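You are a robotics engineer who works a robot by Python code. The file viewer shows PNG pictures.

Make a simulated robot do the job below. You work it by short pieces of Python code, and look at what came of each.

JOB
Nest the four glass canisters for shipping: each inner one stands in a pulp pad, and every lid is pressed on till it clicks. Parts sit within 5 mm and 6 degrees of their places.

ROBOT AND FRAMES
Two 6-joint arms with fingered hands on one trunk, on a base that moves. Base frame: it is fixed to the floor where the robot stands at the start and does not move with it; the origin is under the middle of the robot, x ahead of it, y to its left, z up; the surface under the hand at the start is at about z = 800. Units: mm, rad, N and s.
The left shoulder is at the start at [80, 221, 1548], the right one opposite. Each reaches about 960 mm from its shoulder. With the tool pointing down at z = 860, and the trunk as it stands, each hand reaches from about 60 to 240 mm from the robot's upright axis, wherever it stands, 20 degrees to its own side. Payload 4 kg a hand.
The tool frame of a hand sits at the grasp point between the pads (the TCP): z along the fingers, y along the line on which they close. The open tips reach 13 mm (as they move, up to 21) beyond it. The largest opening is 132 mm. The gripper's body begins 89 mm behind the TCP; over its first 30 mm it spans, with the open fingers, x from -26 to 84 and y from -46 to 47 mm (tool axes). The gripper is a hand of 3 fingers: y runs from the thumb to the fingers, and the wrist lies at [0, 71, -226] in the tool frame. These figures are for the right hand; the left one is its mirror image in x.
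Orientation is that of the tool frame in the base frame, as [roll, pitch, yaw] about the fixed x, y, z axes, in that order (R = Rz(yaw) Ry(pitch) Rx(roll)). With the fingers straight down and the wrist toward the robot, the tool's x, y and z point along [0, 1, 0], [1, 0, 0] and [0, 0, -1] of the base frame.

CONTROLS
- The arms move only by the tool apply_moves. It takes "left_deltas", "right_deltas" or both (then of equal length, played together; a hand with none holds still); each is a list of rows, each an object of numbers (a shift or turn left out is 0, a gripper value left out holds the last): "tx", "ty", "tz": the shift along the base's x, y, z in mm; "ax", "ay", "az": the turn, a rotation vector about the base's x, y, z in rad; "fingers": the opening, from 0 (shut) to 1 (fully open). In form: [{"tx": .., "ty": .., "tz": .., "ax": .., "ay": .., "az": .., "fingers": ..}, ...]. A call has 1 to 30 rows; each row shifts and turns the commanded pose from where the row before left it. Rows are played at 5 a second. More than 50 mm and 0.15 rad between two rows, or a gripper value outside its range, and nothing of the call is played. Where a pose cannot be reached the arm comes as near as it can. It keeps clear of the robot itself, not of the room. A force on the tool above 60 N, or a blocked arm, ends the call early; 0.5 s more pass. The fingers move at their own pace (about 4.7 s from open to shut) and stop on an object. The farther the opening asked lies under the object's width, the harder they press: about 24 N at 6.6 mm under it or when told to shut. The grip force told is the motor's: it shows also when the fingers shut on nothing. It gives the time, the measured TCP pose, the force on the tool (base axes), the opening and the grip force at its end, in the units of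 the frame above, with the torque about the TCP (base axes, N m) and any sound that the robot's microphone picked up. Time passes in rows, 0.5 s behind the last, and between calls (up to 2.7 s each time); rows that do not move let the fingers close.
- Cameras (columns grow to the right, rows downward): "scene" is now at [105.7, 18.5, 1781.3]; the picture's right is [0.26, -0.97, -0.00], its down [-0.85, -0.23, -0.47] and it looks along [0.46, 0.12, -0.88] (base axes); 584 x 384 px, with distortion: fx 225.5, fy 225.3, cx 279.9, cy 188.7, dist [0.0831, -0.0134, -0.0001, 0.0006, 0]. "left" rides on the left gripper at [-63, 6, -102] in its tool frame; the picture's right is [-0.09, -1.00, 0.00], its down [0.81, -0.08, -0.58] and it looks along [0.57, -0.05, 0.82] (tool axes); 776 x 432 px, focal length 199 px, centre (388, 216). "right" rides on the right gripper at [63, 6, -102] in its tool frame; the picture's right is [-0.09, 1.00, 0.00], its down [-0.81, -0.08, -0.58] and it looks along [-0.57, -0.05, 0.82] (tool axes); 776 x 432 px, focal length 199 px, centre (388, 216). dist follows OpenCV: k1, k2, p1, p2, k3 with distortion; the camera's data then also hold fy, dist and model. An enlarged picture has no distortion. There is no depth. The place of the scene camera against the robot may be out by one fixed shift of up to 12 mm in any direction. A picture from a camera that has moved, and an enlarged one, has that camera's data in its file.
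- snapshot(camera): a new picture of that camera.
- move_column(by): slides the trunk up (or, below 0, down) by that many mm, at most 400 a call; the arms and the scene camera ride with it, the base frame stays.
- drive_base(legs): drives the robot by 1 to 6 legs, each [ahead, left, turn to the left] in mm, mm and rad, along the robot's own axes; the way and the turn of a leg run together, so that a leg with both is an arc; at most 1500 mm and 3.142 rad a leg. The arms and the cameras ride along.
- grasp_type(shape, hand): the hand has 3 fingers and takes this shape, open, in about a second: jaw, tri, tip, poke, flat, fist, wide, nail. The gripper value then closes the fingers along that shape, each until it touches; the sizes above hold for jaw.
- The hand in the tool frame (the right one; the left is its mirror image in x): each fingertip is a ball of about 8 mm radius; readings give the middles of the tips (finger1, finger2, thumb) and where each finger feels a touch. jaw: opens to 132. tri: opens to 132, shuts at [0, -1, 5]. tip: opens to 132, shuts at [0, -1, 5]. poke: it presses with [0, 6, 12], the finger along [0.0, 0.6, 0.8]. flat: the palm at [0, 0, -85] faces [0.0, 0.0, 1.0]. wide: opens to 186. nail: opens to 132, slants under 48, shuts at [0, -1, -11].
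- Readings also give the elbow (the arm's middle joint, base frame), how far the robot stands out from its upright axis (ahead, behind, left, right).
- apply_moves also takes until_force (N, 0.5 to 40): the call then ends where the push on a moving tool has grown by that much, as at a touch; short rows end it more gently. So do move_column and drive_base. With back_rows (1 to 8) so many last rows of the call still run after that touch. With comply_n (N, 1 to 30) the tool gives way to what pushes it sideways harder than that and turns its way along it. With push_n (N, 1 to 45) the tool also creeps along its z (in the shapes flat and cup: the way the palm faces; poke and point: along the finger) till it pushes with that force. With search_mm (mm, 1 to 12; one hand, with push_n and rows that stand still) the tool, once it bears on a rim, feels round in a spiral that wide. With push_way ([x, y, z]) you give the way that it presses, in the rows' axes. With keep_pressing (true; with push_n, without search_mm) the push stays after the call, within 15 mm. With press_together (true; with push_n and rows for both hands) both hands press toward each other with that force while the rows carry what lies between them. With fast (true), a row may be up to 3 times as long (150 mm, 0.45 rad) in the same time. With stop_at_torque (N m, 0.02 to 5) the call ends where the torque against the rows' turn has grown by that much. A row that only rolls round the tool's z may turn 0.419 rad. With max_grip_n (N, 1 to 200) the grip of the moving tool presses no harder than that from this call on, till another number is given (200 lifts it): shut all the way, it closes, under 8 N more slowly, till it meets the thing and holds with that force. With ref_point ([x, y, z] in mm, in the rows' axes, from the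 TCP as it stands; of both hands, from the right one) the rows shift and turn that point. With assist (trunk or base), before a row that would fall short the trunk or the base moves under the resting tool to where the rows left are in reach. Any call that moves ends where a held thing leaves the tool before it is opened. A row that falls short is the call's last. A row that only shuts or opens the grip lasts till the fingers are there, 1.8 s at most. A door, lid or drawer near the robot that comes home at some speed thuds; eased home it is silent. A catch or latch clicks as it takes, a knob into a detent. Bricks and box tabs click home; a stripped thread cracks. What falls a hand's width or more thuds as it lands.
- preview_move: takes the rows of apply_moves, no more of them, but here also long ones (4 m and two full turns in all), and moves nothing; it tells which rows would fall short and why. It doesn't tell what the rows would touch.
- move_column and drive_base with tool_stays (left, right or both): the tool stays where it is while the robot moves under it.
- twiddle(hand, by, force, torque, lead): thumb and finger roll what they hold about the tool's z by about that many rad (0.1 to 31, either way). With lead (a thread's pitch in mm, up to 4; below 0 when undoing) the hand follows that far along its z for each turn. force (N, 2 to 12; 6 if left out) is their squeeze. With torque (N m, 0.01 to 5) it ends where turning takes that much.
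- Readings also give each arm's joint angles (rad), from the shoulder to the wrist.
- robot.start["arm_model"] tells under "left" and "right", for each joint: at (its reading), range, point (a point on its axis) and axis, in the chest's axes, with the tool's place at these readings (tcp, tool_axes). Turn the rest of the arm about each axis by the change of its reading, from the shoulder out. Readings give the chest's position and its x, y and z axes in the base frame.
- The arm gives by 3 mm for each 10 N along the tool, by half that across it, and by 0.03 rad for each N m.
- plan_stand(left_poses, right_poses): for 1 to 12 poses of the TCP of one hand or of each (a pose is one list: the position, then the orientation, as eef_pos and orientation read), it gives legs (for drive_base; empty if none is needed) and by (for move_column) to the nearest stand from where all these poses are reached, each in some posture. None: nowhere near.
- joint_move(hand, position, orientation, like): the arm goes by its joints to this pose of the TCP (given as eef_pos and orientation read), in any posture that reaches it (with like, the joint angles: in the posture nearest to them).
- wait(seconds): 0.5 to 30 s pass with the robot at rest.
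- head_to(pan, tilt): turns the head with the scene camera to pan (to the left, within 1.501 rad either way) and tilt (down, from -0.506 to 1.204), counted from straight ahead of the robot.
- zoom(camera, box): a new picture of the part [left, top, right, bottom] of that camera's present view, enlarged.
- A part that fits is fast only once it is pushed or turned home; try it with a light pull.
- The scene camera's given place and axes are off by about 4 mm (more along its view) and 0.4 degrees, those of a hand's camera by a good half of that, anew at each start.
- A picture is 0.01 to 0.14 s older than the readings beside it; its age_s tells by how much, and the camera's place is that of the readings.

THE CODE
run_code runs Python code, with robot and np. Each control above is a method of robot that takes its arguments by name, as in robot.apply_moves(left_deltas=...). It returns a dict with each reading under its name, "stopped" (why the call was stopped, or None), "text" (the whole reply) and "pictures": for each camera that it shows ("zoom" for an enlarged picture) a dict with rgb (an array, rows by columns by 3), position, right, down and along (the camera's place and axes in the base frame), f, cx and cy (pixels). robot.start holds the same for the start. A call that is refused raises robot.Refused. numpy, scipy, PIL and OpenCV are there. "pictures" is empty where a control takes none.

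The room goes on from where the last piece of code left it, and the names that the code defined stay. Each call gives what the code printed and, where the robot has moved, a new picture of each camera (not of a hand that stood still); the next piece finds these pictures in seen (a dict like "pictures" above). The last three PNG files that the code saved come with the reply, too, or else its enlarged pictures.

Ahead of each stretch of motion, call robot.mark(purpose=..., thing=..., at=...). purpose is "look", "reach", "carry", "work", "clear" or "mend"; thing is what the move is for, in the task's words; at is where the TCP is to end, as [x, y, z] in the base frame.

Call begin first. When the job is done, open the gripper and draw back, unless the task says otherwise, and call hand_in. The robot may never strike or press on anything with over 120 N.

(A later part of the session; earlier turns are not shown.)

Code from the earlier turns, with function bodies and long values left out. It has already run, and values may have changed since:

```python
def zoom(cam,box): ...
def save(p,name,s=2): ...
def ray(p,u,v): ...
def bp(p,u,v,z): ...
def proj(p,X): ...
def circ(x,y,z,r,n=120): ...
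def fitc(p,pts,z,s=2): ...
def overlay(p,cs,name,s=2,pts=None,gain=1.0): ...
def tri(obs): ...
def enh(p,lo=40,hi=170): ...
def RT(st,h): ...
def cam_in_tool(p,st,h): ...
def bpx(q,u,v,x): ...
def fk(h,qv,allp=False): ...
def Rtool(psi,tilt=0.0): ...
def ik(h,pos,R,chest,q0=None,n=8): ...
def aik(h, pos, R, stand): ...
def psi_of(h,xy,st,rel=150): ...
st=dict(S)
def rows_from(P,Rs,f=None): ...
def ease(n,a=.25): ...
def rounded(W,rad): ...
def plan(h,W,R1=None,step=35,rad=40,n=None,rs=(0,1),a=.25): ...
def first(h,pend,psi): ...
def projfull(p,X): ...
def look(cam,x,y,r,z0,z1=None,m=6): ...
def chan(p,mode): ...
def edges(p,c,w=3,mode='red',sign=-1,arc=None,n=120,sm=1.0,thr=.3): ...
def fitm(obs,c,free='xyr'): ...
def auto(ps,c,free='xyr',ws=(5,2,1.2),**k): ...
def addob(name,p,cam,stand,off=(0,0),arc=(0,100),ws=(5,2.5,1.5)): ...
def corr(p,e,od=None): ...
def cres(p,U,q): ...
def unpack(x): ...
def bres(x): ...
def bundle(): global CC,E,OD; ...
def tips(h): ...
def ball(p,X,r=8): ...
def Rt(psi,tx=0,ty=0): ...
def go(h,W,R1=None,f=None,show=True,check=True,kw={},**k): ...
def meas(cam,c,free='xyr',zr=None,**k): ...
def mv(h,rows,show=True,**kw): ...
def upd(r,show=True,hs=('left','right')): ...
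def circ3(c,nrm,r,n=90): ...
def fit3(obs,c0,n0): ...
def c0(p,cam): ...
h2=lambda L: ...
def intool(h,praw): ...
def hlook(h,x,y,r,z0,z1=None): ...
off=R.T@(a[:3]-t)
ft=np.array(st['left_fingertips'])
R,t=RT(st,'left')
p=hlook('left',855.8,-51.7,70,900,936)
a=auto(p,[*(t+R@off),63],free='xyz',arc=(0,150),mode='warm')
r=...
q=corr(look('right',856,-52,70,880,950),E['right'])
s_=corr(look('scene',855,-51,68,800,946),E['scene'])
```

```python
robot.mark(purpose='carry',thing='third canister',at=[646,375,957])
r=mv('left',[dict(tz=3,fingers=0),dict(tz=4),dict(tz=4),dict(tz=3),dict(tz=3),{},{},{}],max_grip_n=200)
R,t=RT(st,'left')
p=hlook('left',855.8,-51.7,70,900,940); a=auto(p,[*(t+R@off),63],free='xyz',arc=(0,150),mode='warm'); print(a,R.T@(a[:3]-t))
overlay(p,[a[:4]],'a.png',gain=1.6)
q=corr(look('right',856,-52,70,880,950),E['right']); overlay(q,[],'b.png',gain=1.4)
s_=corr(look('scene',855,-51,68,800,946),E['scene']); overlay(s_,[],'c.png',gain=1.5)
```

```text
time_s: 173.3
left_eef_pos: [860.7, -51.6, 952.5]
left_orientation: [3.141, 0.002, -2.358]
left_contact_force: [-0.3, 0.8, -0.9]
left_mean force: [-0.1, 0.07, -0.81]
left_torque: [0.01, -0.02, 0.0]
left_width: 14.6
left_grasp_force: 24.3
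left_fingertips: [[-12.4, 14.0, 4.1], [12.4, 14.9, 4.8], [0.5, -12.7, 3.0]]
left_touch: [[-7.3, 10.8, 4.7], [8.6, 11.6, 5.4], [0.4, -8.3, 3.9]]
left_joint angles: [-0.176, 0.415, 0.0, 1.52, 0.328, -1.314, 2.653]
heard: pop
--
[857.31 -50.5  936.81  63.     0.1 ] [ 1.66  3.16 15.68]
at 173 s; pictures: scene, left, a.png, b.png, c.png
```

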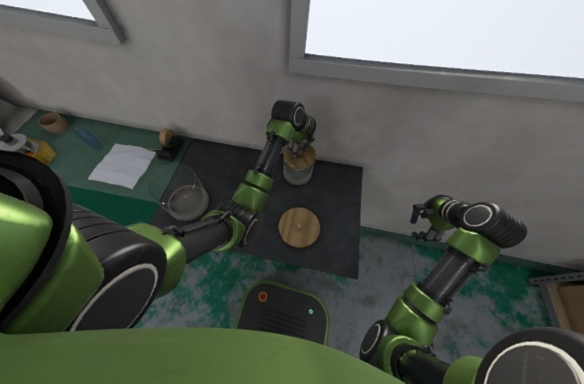

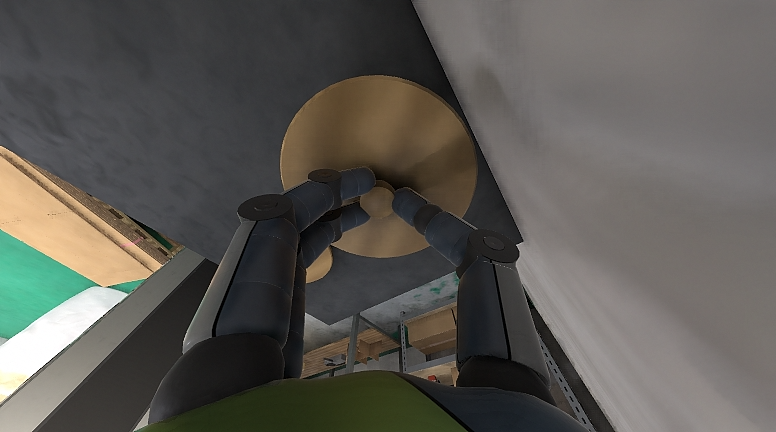

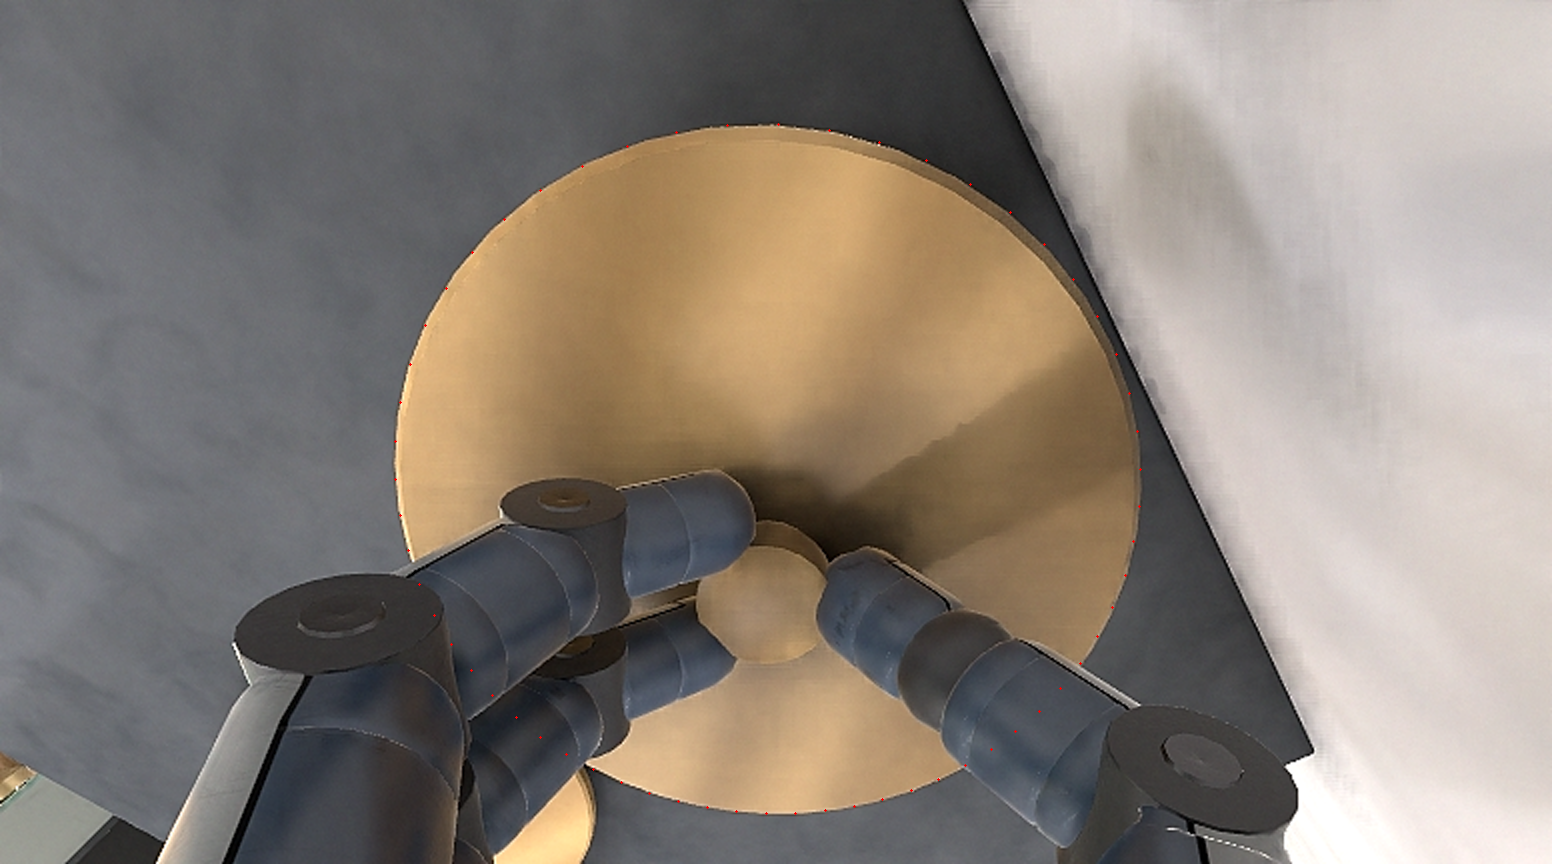

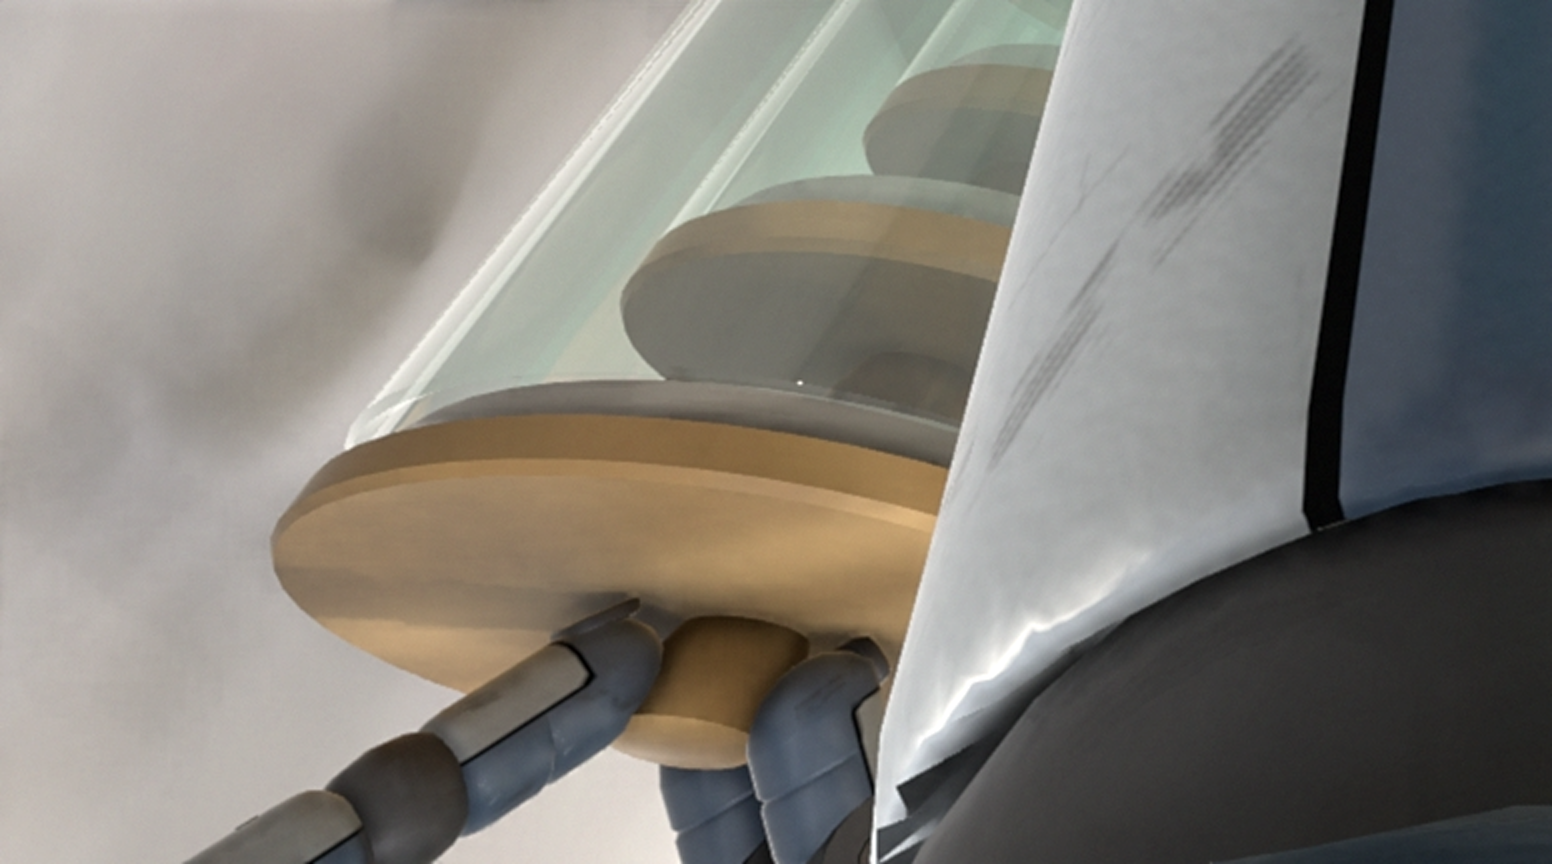

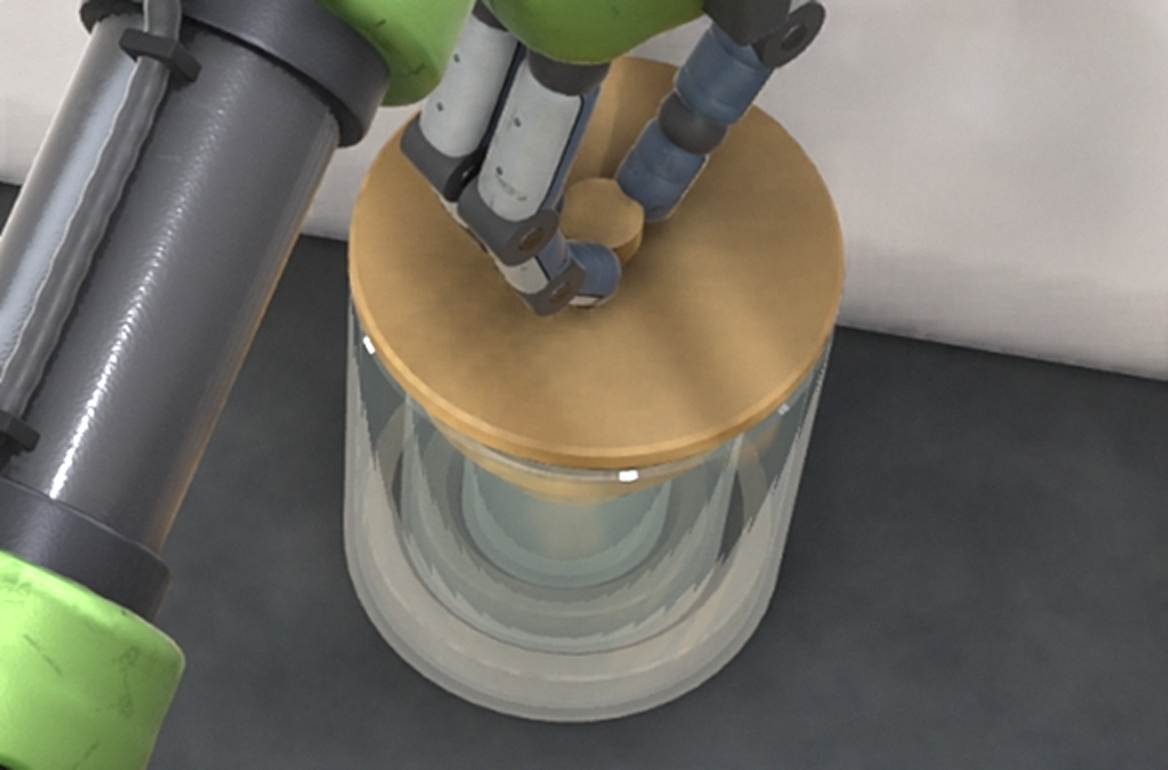

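```python
def pins(p,L):
    R,t=RT(st,'left'); q=dict(p); q['position']=R.T@(p['position']-t)
    for k in('right','down','along'): q[k]=R.T@p[k]
    return [bpx(q,u,v,x) for u,v,x in L]
print(pins(p,[(341/2,613/2,-22),(1176/2,756/2,-10.5),(235/2,640/2,-22),(1298/2,795/2,-10.5)]))
robot.mark(purpose='mend',thing='third lid',at=[703,105,828])
r=go('left',[[860.5,-51.8,980],[703,105,980],[703,105,836]],Rt(143),rad=[16,60],step=32,kw=dict(max_grip_n=16),show=False)
r=mv('left',[dict(tz=-3),dict(tz=-2.5)]+[dict(tz=-1.5)]*4,until_force=3)
r=mv('left',[dict(fingers=32/132),{}],show=False)
R,t=RT(st,'left'); p=hlook('left',t[0],t[1],70,812,826); L3P=auto(p,[*(t+R@off),63],free='xyz',arc=(0,150),mode='warm'); print('L3',L3P)
robot.mark(purpose='mend',thing='second canister',at=[857,-52,917])
R1_=Rt(135); tgt=np.array([855.5,-50.5,0])-R1_@[1,2.5,0]
r=go('left',[[t[0],t[1],965],[tgt[0],tgt[1],965],[tgt[0],tgt[1],936]],R1_,rad=[60,20],step=32,show=False)
R,t=RT(st,'left'); p=hlook('left',855,-52,68,800,926); a=auto(p,[855.5,-50.5,901,46],free='xyz',arc=(0,150),mode='warm'); print(a,R.T@(a[:3]-t))
overlay(p,[a[:4]],'a.png',gain=1.6)
```

```text
[array([-22.  ,  41.41, -44.6 ]), array([-10.5, -41. , -42.7]), array([-22.  ,  47.47, -49.76]), array([-10.5 , -51.85, -47.44])]
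time_s: 178.9
left_eef_pos: [701.8, 103.5, 828.3]
left_orientation: [3.139, -0.002, -2.219]
left_contact_force: [-0.5, 1.5, -0.6]
left_torque: [0.0, 0.05, -0.01]
left_width: 14.1
left_grasp_force: 15.9
left_fingertips: [[-12.1, 14.7, 4.7], [12.4, 14.9, 4.8], [0.5, -12.7, 3.0]]
left_touch: [[-6.9, 11.2, 4.8], [9.1, 10.5, 6.5], [0.2, -7.7, 4.0]]
left_joint angles: [0.119, -0.122, 0.0, 1.834, 0.443, -1.168, 2.421]
stopped in row 6 (left hand): the force on the tool changed by as much as was asked; the commanded pose now lies on the row's line, as far along as the tool got
--
L3 [697.98 103.68 813.07  63.     0.01]
[854.22 -50.11 899.52  46.     0.09] [ 1.19  2.97 35.59]
at 184 s; pictures: scene, left, a.png
```

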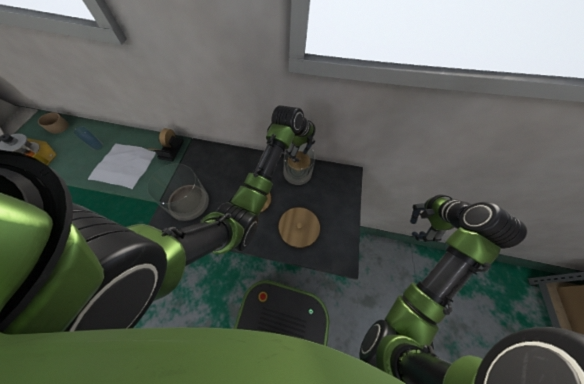

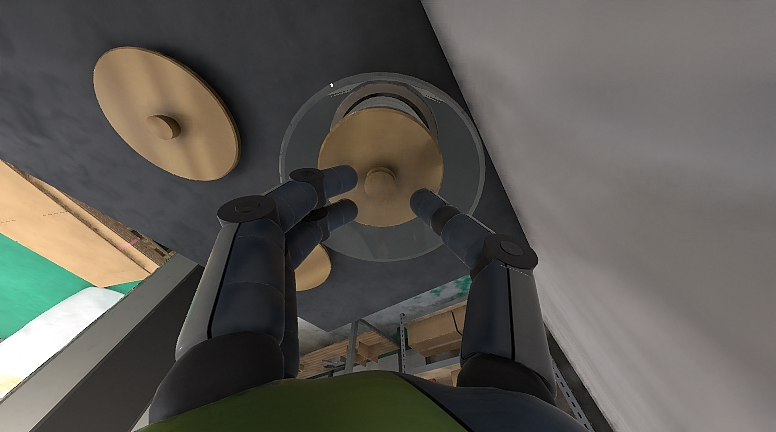

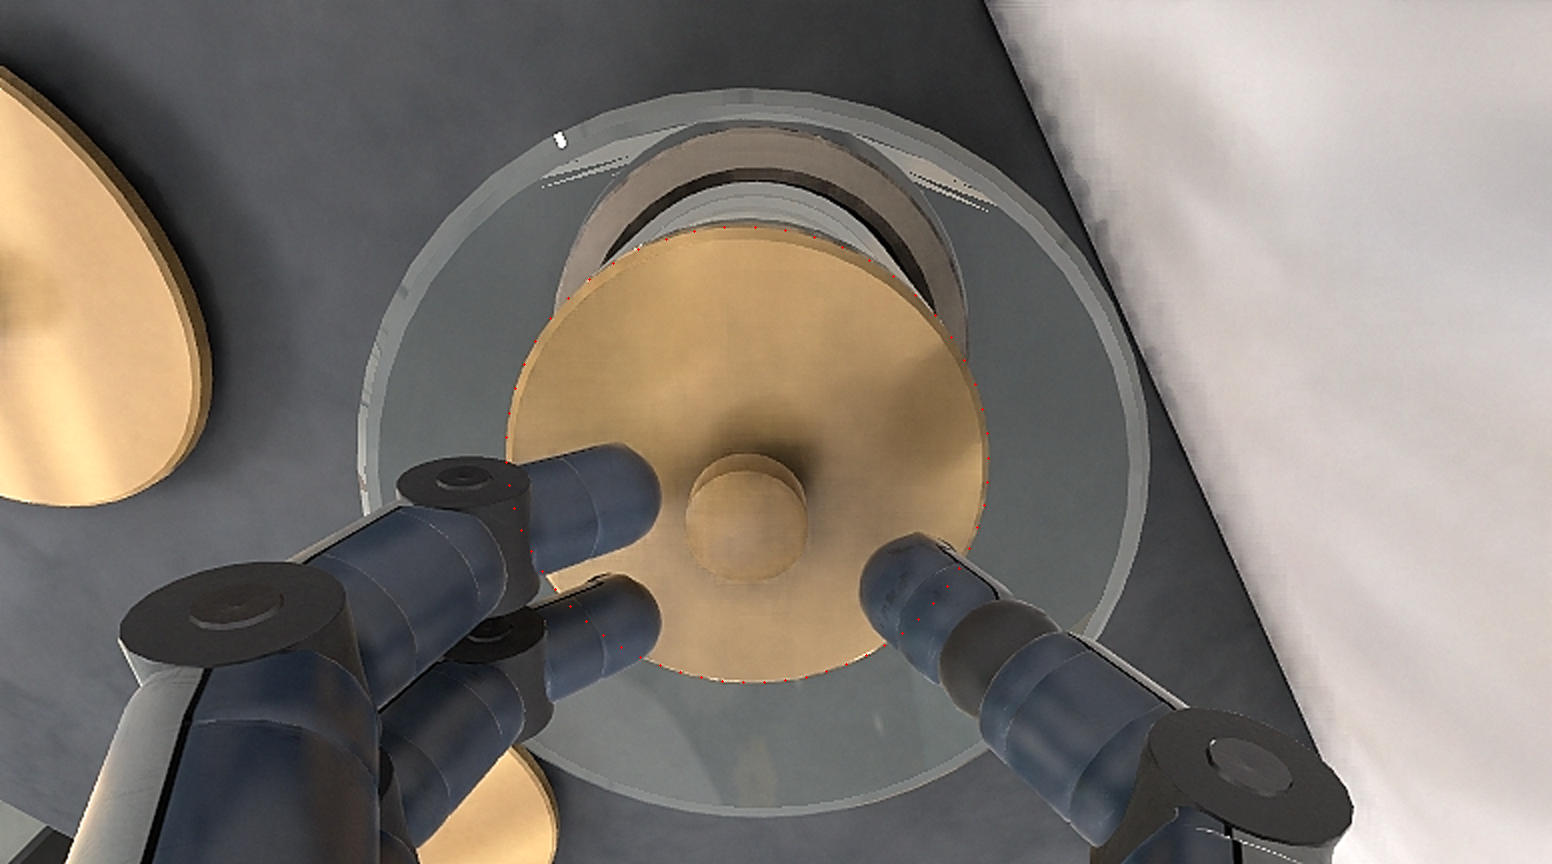

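```python
print('w32',pins(p,[(235/2,609/2,-22),(1250/2,765/2,-10.5)]))
d=R@((R.T@(a[:3]-t)-[1,2.4,0])*[1,1,0]); dz=(R.T@(a[:3]-t))[2]-16
r=mv('left',[dict(tx=d[0]/2,ty=d[1]/2,tz=-4)]*2+[dict(tz=-(dz-15.3)),dict(tz=-3),dict(tz=-2),dict(tz=-1.5),dict(tz=-1)],until_force=2.5,show=False)
R,t=RT(st,'left'); p=hlook('left',855,-52,55,890,915); a=auto(p,a[:4],free='xyz',arc=(0,150),mode='warm'); o=R.T@(a[:3]-t); print(o)
d=R@((o-[1,2.4,15.9])*[1,1,1]); d=np.clip(d,-1,1)
r=mv('left',[dict(fingers=0,tx=d[0],ty=d[1],tz=d[2]),{},{},{}],max_grip_n=22)
if r['stopped']: r=mv('left',[dict(fingers=0),{}])
ft=np.array(st['left_fingertips'])
if st['left_grasp_force']>15 and abs(ft[0,1]-ft[1,1])<5:
    r=mv('left',[dict(tz=1.2),dict(tz=1.5),dict(tz=2),dict(tz=2.5),{},{}])
R,t=RT(st,'left'); p=hlook('left',855,-52,68,800,926); a=auto(p,[*(t+R@o),46],free='xyz',arc=(0,150),mode='warm'); off=R.T@(a[:3]-t); print(a,off)
overlay(p,[a[:4]],'a.png',gain=1.6)
```

```text
w32 [array([-22.  ,  46.  , -47.23]), array([-10.5 , -49.85, -45.2 ])]
[ 1.29  1.83 16.47]
time_s: 188.4
left_eef_pos: [856.1, -51.2, 916.2]
left_orientation: [3.137, 0.002, -2.354]
left_contact_force: [-0.4, -1.4, 0.7]
left_mean force: [0.37, -0.07, 0.49]
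left_torque: [0.02, 0.08, -0.01]
left_width: 14.4
left_grasp_force: 22.2
left_fingertips: [[-11.3, 14.4, 4.9], [12.4, 13.1, 5.2], [-0.1, -14.0, 3.5]]
left_touch: [[-7.8, 11.2, 5.8], [7.6, 9.4, 5.9], [0.0, -8.3, 2.9]]
left_joint angles: [-0.178, 0.387, 0.0, 1.456, 0.33, -1.227, 2.628]
--
time_s: 189.7
left_eef_pos: [857.5, -51.8, 920.5]
left_orientation: [3.14, 0.002, -2.354]
left_contact_force: [-0.1, -0.1, -4.3]
left_mean force: [-0.12, 0.21, -4.06]
left_torque: [-0.01, 0.01, 0.0]
left_width: 14.4
left_grasp_force: 22.0
left_fingertips: [[-11.3, 14.4, 4.9], [12.4, 13.1, 5.2], [-0.1, -14.0, 3.5]]
left_touch: [[-7.5, 10.7, 4.8], [8.7, 9.9, 4.9], [0.0, -8.2, 4.1]]
left_joint angles: [-0.176, 0.387, 0.0, 1.47, 0.33, -1.237, 2.632]
--
[855.45 -50.8  904.87  46.     0.11] [ 0.76  2.13 15.63]
at 190 s; pictures: scene, left, a.png
```

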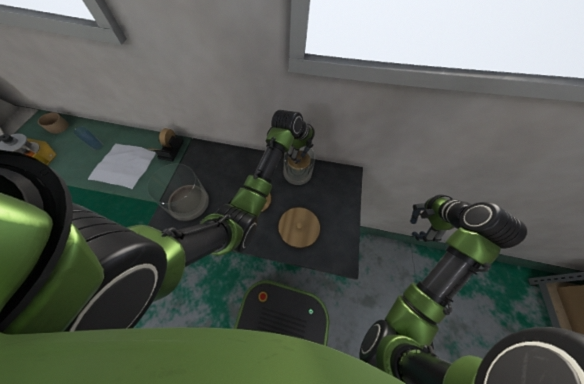

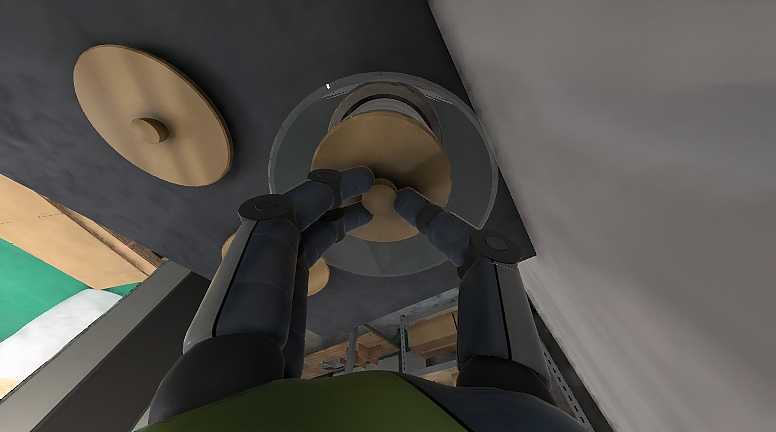

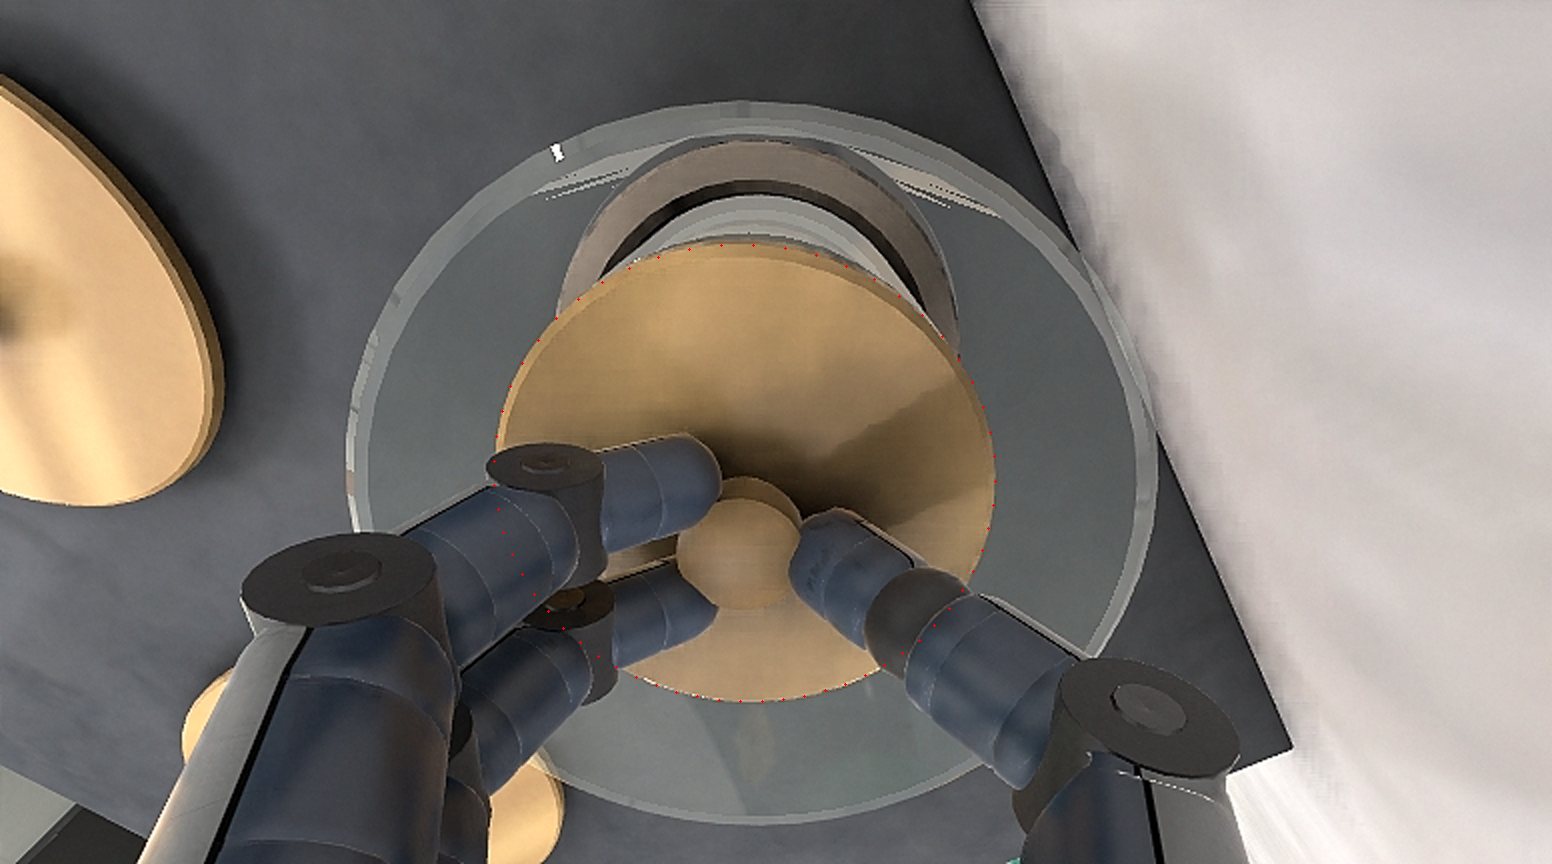

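```python
rim=auto(p,[855.5,-51,924.8,63.1],free='xy',arc=(70,180),ws=(3,1.5,1)); print('rim',rim)
robot.mark(purpose='mend',thing='second canister',at=[866,205,907])
r=go('left',[[857,-51.8,1052],[861,75,1052],[866,205,960],[866,205,917]],Rt(155),rad=[18,50,30],rs=(.3,.9),n=24,a=.2)
if not r['stopped']:
    r=mv('left',[dict(tz=-3),dict(tz=-3)]+[dict(tz=-1.5)]*7,until_force=6)
    r=mv('left',[dict(tz=-.3,fingers=28/132),{}],show=False)
    R,t=RT(st,'left'); p=hlook('left',t[0],t[1],54,880,905); C2P=auto(p,[*(t+R@off),46],free='xyz',arc=(0,150),mode='warm'); print('C2',C2P,st['left_width'],r.get('left_touch'))
    robot.mark(purpose='reach',thing='third canister',at=[859,-48,866])
    R1_=Rt(135,0,-6); PIP=np.array([0,-1.1,-46.]); tgt=np.array([rim[0],rim[1],912])-R1_@PIP; print(tgt,R1_@[-74,6,-94])
    r=go('left',[[t[0],t[1],968],[tgt[0],tgt[1],968],[tgt[0],tgt[1],905]],R1_,rad=[45,25],rs=(.15,.8),step=32,n=16,f=[28]*4+[21]*12)
    R,t=RT(st,'left'); p=hlook('left',855,-52,68,800,926); rim=auto(p,rim[:4],free='xyz',arc=(0,180),ws=(3,1.5,1)); print('rim',rim,t+R@PIP)
    overlay(p,[rim[:4]],'a.png',gain=1.6)
```

```text
rim [856.95 -51.99 924.8   63.1    0.1 ]
time_s: 195.6
left_eef_pos: [864.5, 203.5, 919.0]
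left_orientation: [-3.14, -0.001, -2.013]
left_contact_force: [0.3, 0.8, -3.5]
left_torque: [-0.02, -0.01, 0.02]
left_width: 13.9
left_grasp_force: 21.5
left_fingertips: [[-11.3, 14.4, 4.9], [12.4, 13.1, 5.2], [-0.1, -14.0, 3.5]]
left_touch: [[-8.1, 10.0, 5.0], [8.1, 10.5, 4.9], [-0.2, -9.5, 4.4]]
left_joint angles: [0.291, 0.34, 0.0, 1.536, 0.405, -1.3, 2.52]
--
time_s: 197.6
left_eef_pos: [866.4, 203.8, 906.8]
left_orientation: [-3.14, 0.0, -2.015]
left_contact_force: [1.0, 0.1, 1.9]
left_torque: [0.09, 0.04, -0.01]
left_width: 14.0
left_grasp_force: 21.5
left_fingertips: [[-11.3, 14.4, 4.9], [12.4, 13.1, 5.2], [-0.1, -14.0, 3.5]]
left_touch: [[-8.8, 10.1, 5.9], [7.4, 9.7, 5.7], [0.6, -9.1, 4.7]]
left_joint angles: [0.29, 0.337, 0.0, 1.504, 0.408, -1.267, 2.506]
--
C2 [863.91 203.49 892.47  46.     0.02] 25.8 [[-10.8, 16.0, 13.0], [12.5, 17.1, 12.8], [0.8, -20.4, 14.4]]
[859.57 -47.81 866.25] [ 40.85  49.33 101.22]
time_s: 205.0
left_eef_pos: [859.8, -46.6, 900.9]
left_orientation: [3.139, 0.101, -2.35]
left_contact_force: [-0.4, 0.8, 0.1]
left_torque: [0.0, -0.01, -0.03]
left_width: 19.8
left_grasp_force: 0.2
left_fingertips: [[-12.3, 17.5, 4.6], [11.9, 18.2, 5.0], [0.0, -18.9, 3.9]]
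left_joint angles: [-0.204, 0.354, 0.0, 1.457, 0.243, -1.15, 2.613]
--
rim [856.59 -52.3  925.18  63.1    0.09] [857.41 -50.76 946.66]
at 205 s; pictures: scene, left, a.png
```

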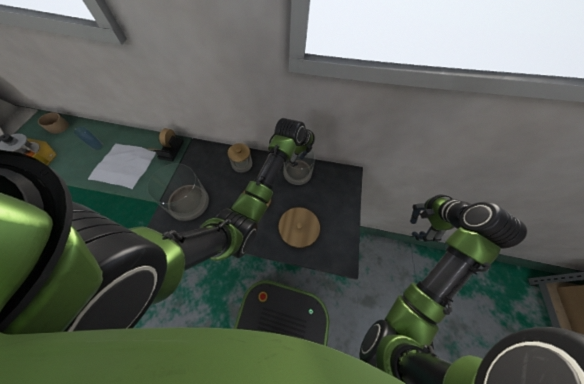

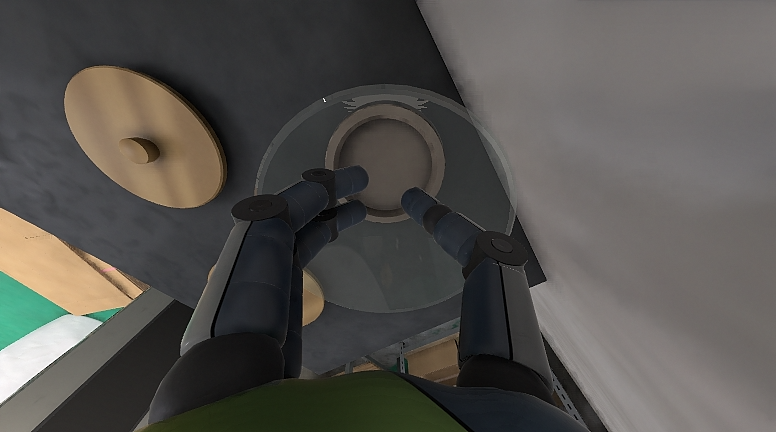

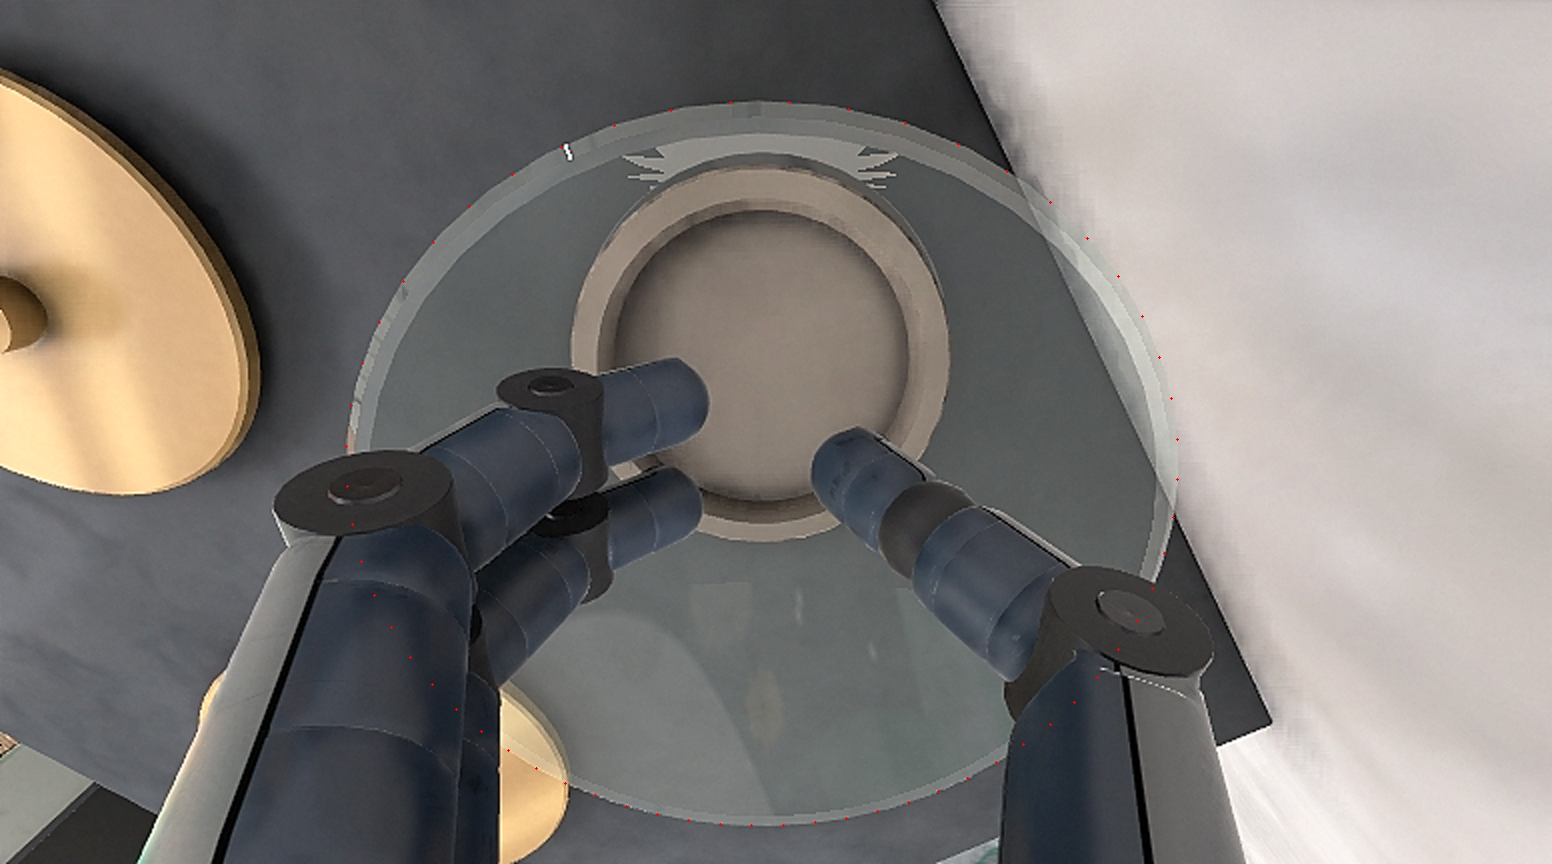

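```python
print(st['text'])
a=robot.snapshot(camera='scene'); b=robot.snapshot(camera='left')
from PIL import Image
Image.fromarray(a['pictures']['scene']['rgb']).resize((1168,768)).save('s.png')
Image.fromarray(b['pictures']['left']['rgb']).save('l.png')
```

```text
time_s: 0.0
left_eef_pos: [729.4, 220.3, 1017.6]
left_orientation: [2.643, 0.0, 1.572]
left_contact_force: [-0.3, -0.5, 0.7]
left_torque: [-0.02, 0.0, -0.02]
left_width: 132.1
left_grasp_force: 0.1
left_shape: jaw
left_fingertips: [[-11.8, 74.5, 4.8], [12.1, 74.1, 5.3], [0.0, -75.4, 4.8]]
left_joint angles: [0.0, 0.639, 0.0, 0.99, 0.0, -1.826, 0.0]
left_elbow: [335.8, 221.7, 1270.3]
right_eef_pos: [646.3, -220.9, 985.2]
right_orientation: [-3.14, 0.0, 1.571]
right_contact_force: [-1.3, 0.2, -0.2]
right_torque: [-0.01, 0.03, 0.03]
right_width: 131.9
right_grasp_force: 0.1
right_shape: jaw
right_fingertips: [[13.0, 74.0, 4.8], [-11.9, 74.3, 4.8], [0.1, -75.0, 4.3]]
right_joint angles: [-0.002, 0.86, 0.0, 0.469, 0.002, -2.025, 0.002]
right_elbow: [389.3, -218.8, 1331.2]
trunk travel left (down, up): [-801.0, 39.0]
robot x, y, heading: [-1.2, -2.3, 0.004]
stands out: [807.0, 290.0, 293.0, 293.0]
chest position: [5.3, 0.0, 1548.2]
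chest axes: [[1.0, 0.0, -0.0038], [0.0, 1.0, 0.0], [0.0038, 0.0, 1.0]]
head pan, tilt: [0.262, 1.072]
at 205 s; pictures: s.png, l.png
```

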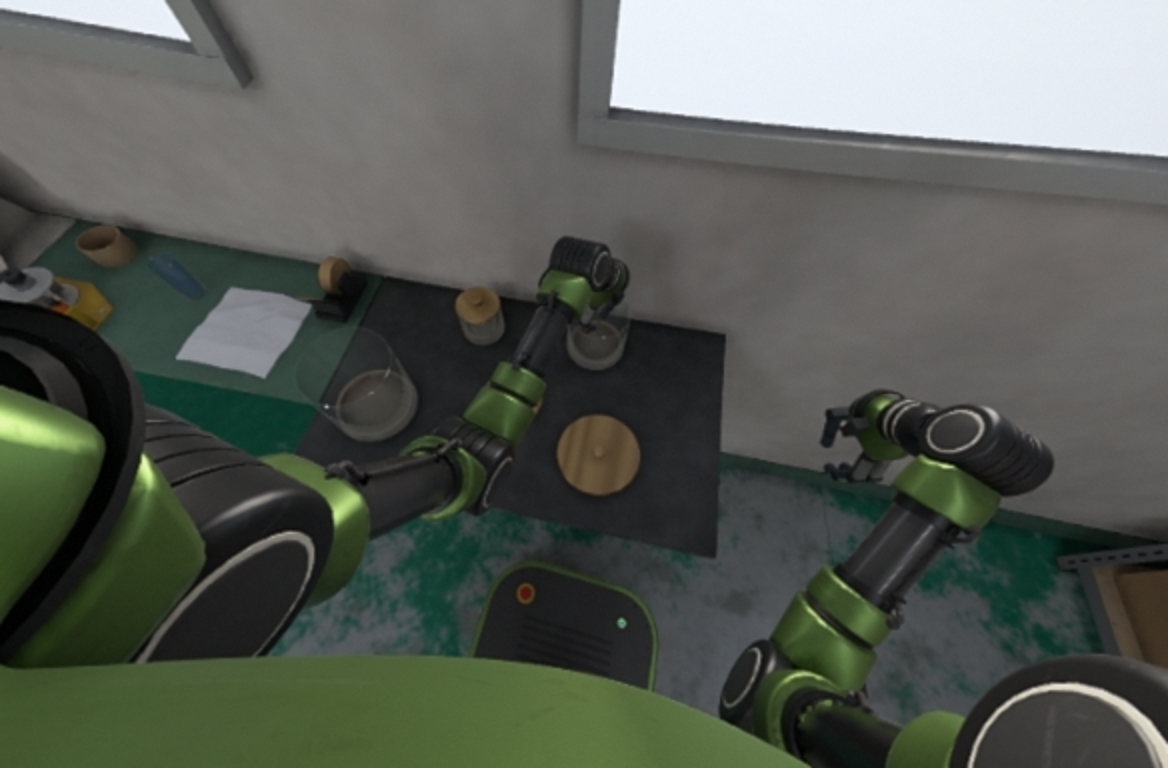

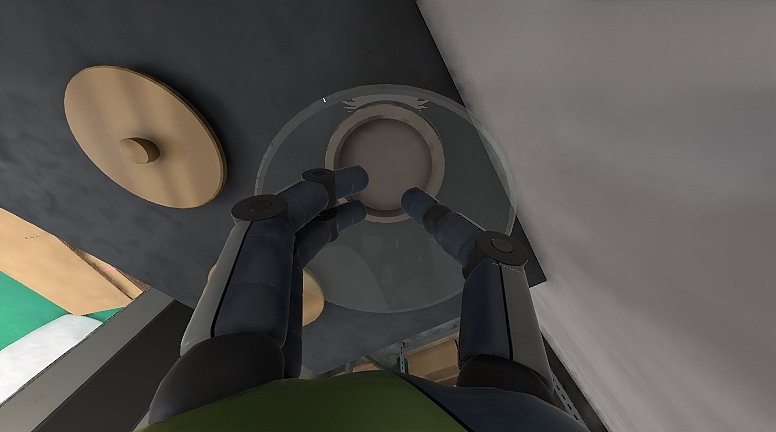

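```python
robot.mark(purpose='reach',thing='third canister',at=[859,-48,866])
r=mv('left',[dict(tx=-0.8/7,ty=-1.5/7,tz=-34.7/7)]*7,until_force=3)
```

```text
time_s: 206.9
left_eef_pos: [857.8, -47.7, 865.4]
left_orientation: [3.139, 0.101, -2.35]
left_contact_force: [0.8, 0.3, -0.3]
left_torque: [0.04, 0.0, 0.02]
left_width: 19.8
left_grasp_force: 0.0
left_fingertips: [[-12.3, 17.5, 4.6], [11.9, 18.2, 5.0], [0.0, -18.9, 3.9]]
left_joint angles: [-0.211, 0.344, 0.0, 1.37, 0.251, -1.054, 2.592]
--
at 207 s; pictures: scene, left
```

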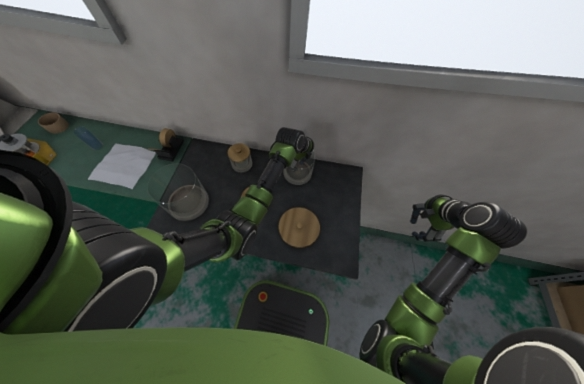

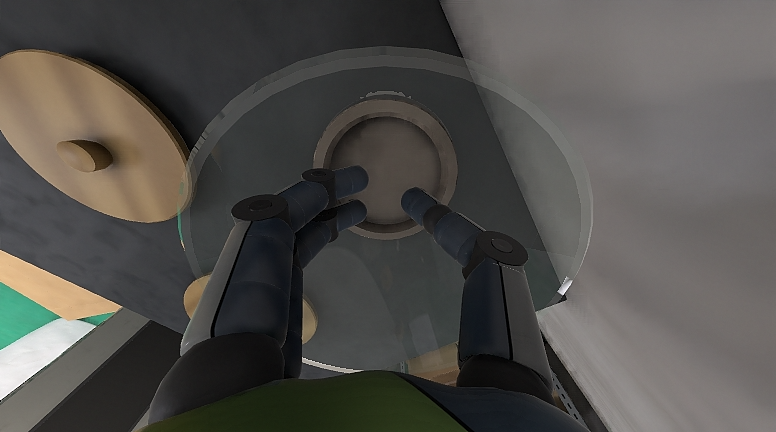

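```python
r=mv('left',[dict(fingers=40/132),dict(fingers=50/132),dict(fingers=60/132),{},{},{}])
print([ (k,v) for k,v in r.items() if k.startswith('left')])
```

```text
time_s: 222.9
left_eef_pos: [858.1, -48.2, 865.5]
left_orientation: [-3.133, 0.099, -2.349]
left_contact_force: [1.2, -0.8, -0.2]
left_mean force: [1.0, -1.03, -0.05]
left_torque: [-0.36, -0.28, 0.03]
left_width: 28.1
left_grasp_force: 0.1
left_fingertips: [[-12.0, 28.4, 5.0], [12.5, 25.4, 6.1], [0.0, -18.9, 3.9]]
left_touch: [[-11.5, 60.1, -44.0], [13.8, 58.0, -44.0], [-0.4, -58.1, -42.1]]
left_joint angles: [-0.208, 0.339, 0.0, 1.377, 0.26, -1.045, 2.588]
--
[('left_eef_pos', [858.1, -48.2, 865.5]), ('left_orientation', [-3.133, 0.099, -2.349]), ('left_contact_force', [1.2, -0.8, -0.2]), ('left_mean force', [1.0, -1.03, -0.05]), ('left_torque', [-0.36, -0.28, 0.03]), ('left_width', 28.1), ('left_grasp_force', 0.1), ('left_shape', 'jaw'), ('left_fingertips', [[-12.0, 28.4, 5.0], [12.5, 25.4, 6.1], [0.0, -18.9, 3.9]]), ('left_touch', [[-11.5, 60.1, -44.0], [13.8, 58.0, -44.0], [-0.4, -58.1, -42.1]]), ('left_joint angles', [-0.208, 0.339, 0.0, 1.377, 0.26, -1.045, 2.588]), ('left_elbow', [459.7, 93.0, 1077.5]), ("left joints allow a turn about the tool's z of", [5.76, -0.175])]
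at 223 s; pictures: scene, left
```

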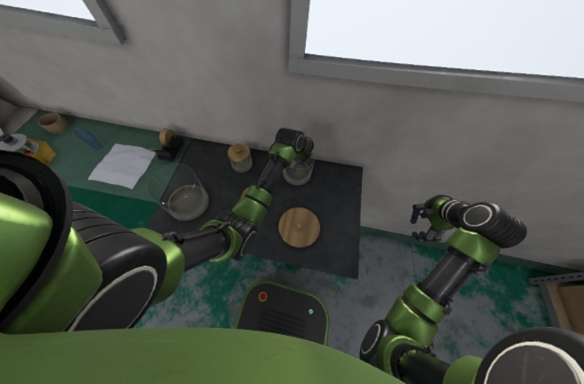

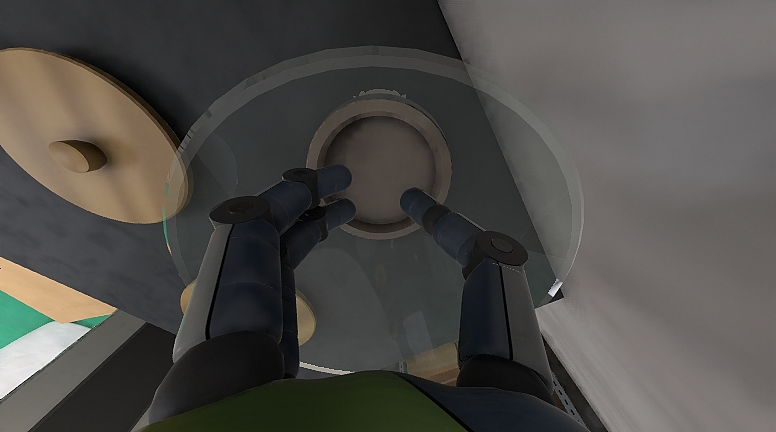

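```python
def c3rim(name=None,z=None):
    R,t=RT(st,'left'); c=t+R@np.array(PIP)
    zz=c[2]+13 if z is None else z
    q=robot.snapshot(camera='left')['pictures']['left']
    return q
q0=c3rim()
robot.mark(purpose='carry',thing='third canister',at=[643,374,875])
r=mv('left',[dict(tz=1),dict(tz=2),dict(tz=3),dict(tz=3),dict(tz=2),dict(tz=1)])
q1=c3rim()
Image.fromarray(np.vstack([q0['rgb'],q1['rgb']])).save('cmp.png')
```

```text
time_s: 226.8
left_eef_pos: [857.8, -49.3, 875.8]
left_orientation: [3.138, 0.1, -2.35]
left_contact_force: [-0.6, 0.4, -4.5]
left_torque: [0.0, 0.02, 0.02]
left_width: 28.1
left_grasp_force: 0.1
left_fingertips: [[-11.9, 29.4, 5.7], [12.0, 25.7, 6.2], [-0.1, -18.2, 3.9]]
left_touch: [[-11.8, 60.2, -44.2], [14.1, 58.1, -44.5], [-0.2, -57.9, -41.6]]
left_joint angles: [-0.213, 0.344, 0.0, 1.4, 0.246, -1.082, 2.602]
--
at 227 s; pictures: scene, left, cmp.png
```

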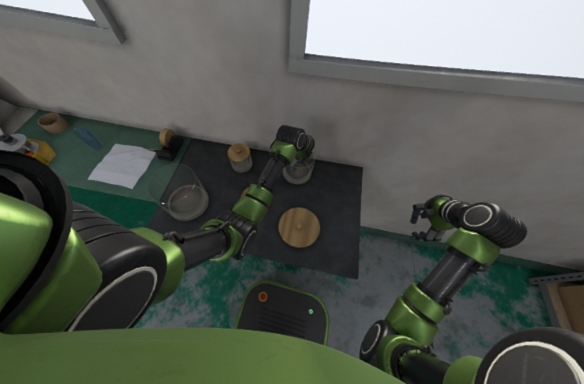

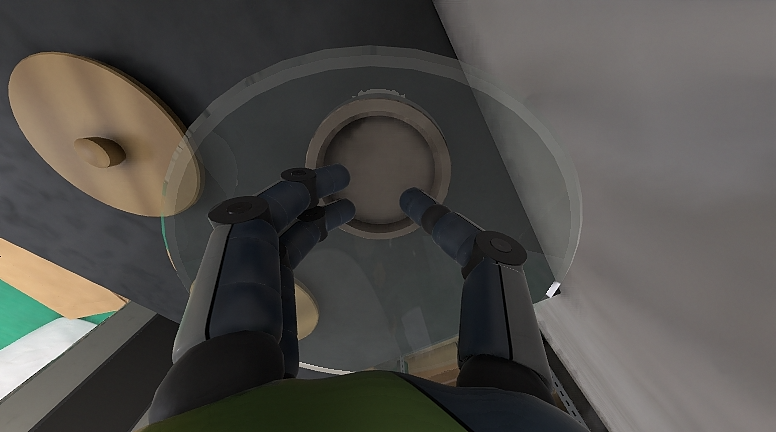

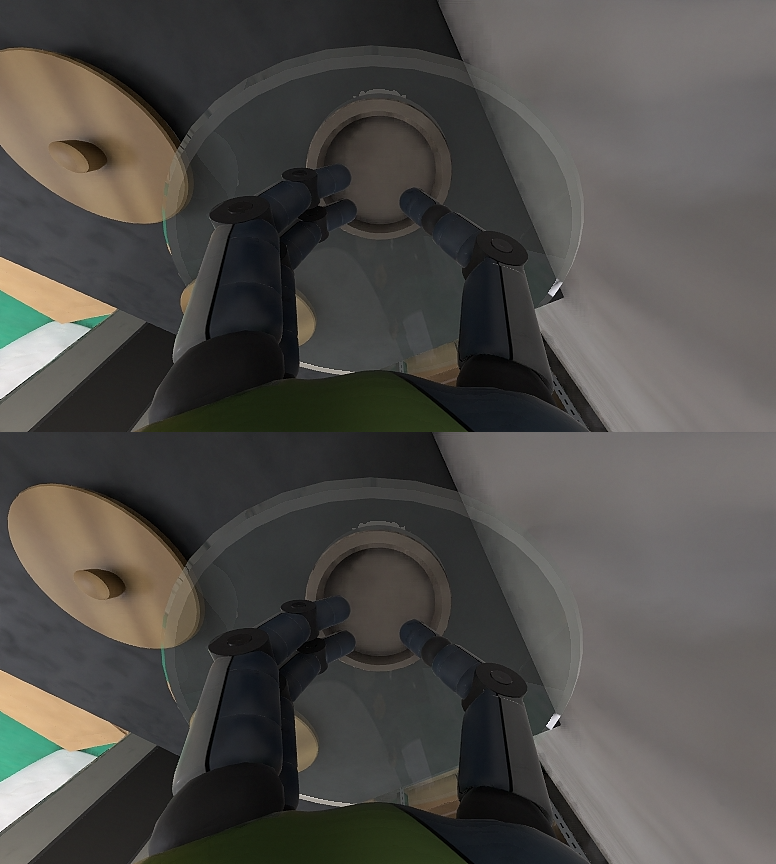

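```python
def hsnap(h):
    q=intool(h,robot.snapshot(camera=h)['pictures'][h]); R,t=RT(st,h); q['position']=R@q['position']+t
    for k in('right','down','along'): q[k]=R@q[k]
    return corr(q,E[h])
def hzoom(h,box):
    q=intool(h,zoom(h,box)); R,t=RT(st,h); q['position']=R@q['position']+t
    for k in('right','down','along'): q[k]=R@q[k]
    return corr(q,E[h])
p=hzoom('left',[140,30,610,330])
print(p['rgb'].shape)
overlay(p,[[854.5,-52,935,63.1],[854.5,-52,935,60.4],[854.5,-52,827.6,58.1],[854.5,-52,827.6,50]],'a.png',gain=2)
pp=hzoom('left',[285,75,475,255])
overlay(pp,[[854.5,-52,827.6,58.1],[854.5,-52,827.6,50]],'b.png',gain=2)
```

```text
(432, 776, 3)
at 230 s; pictures: a.png, b.png
```

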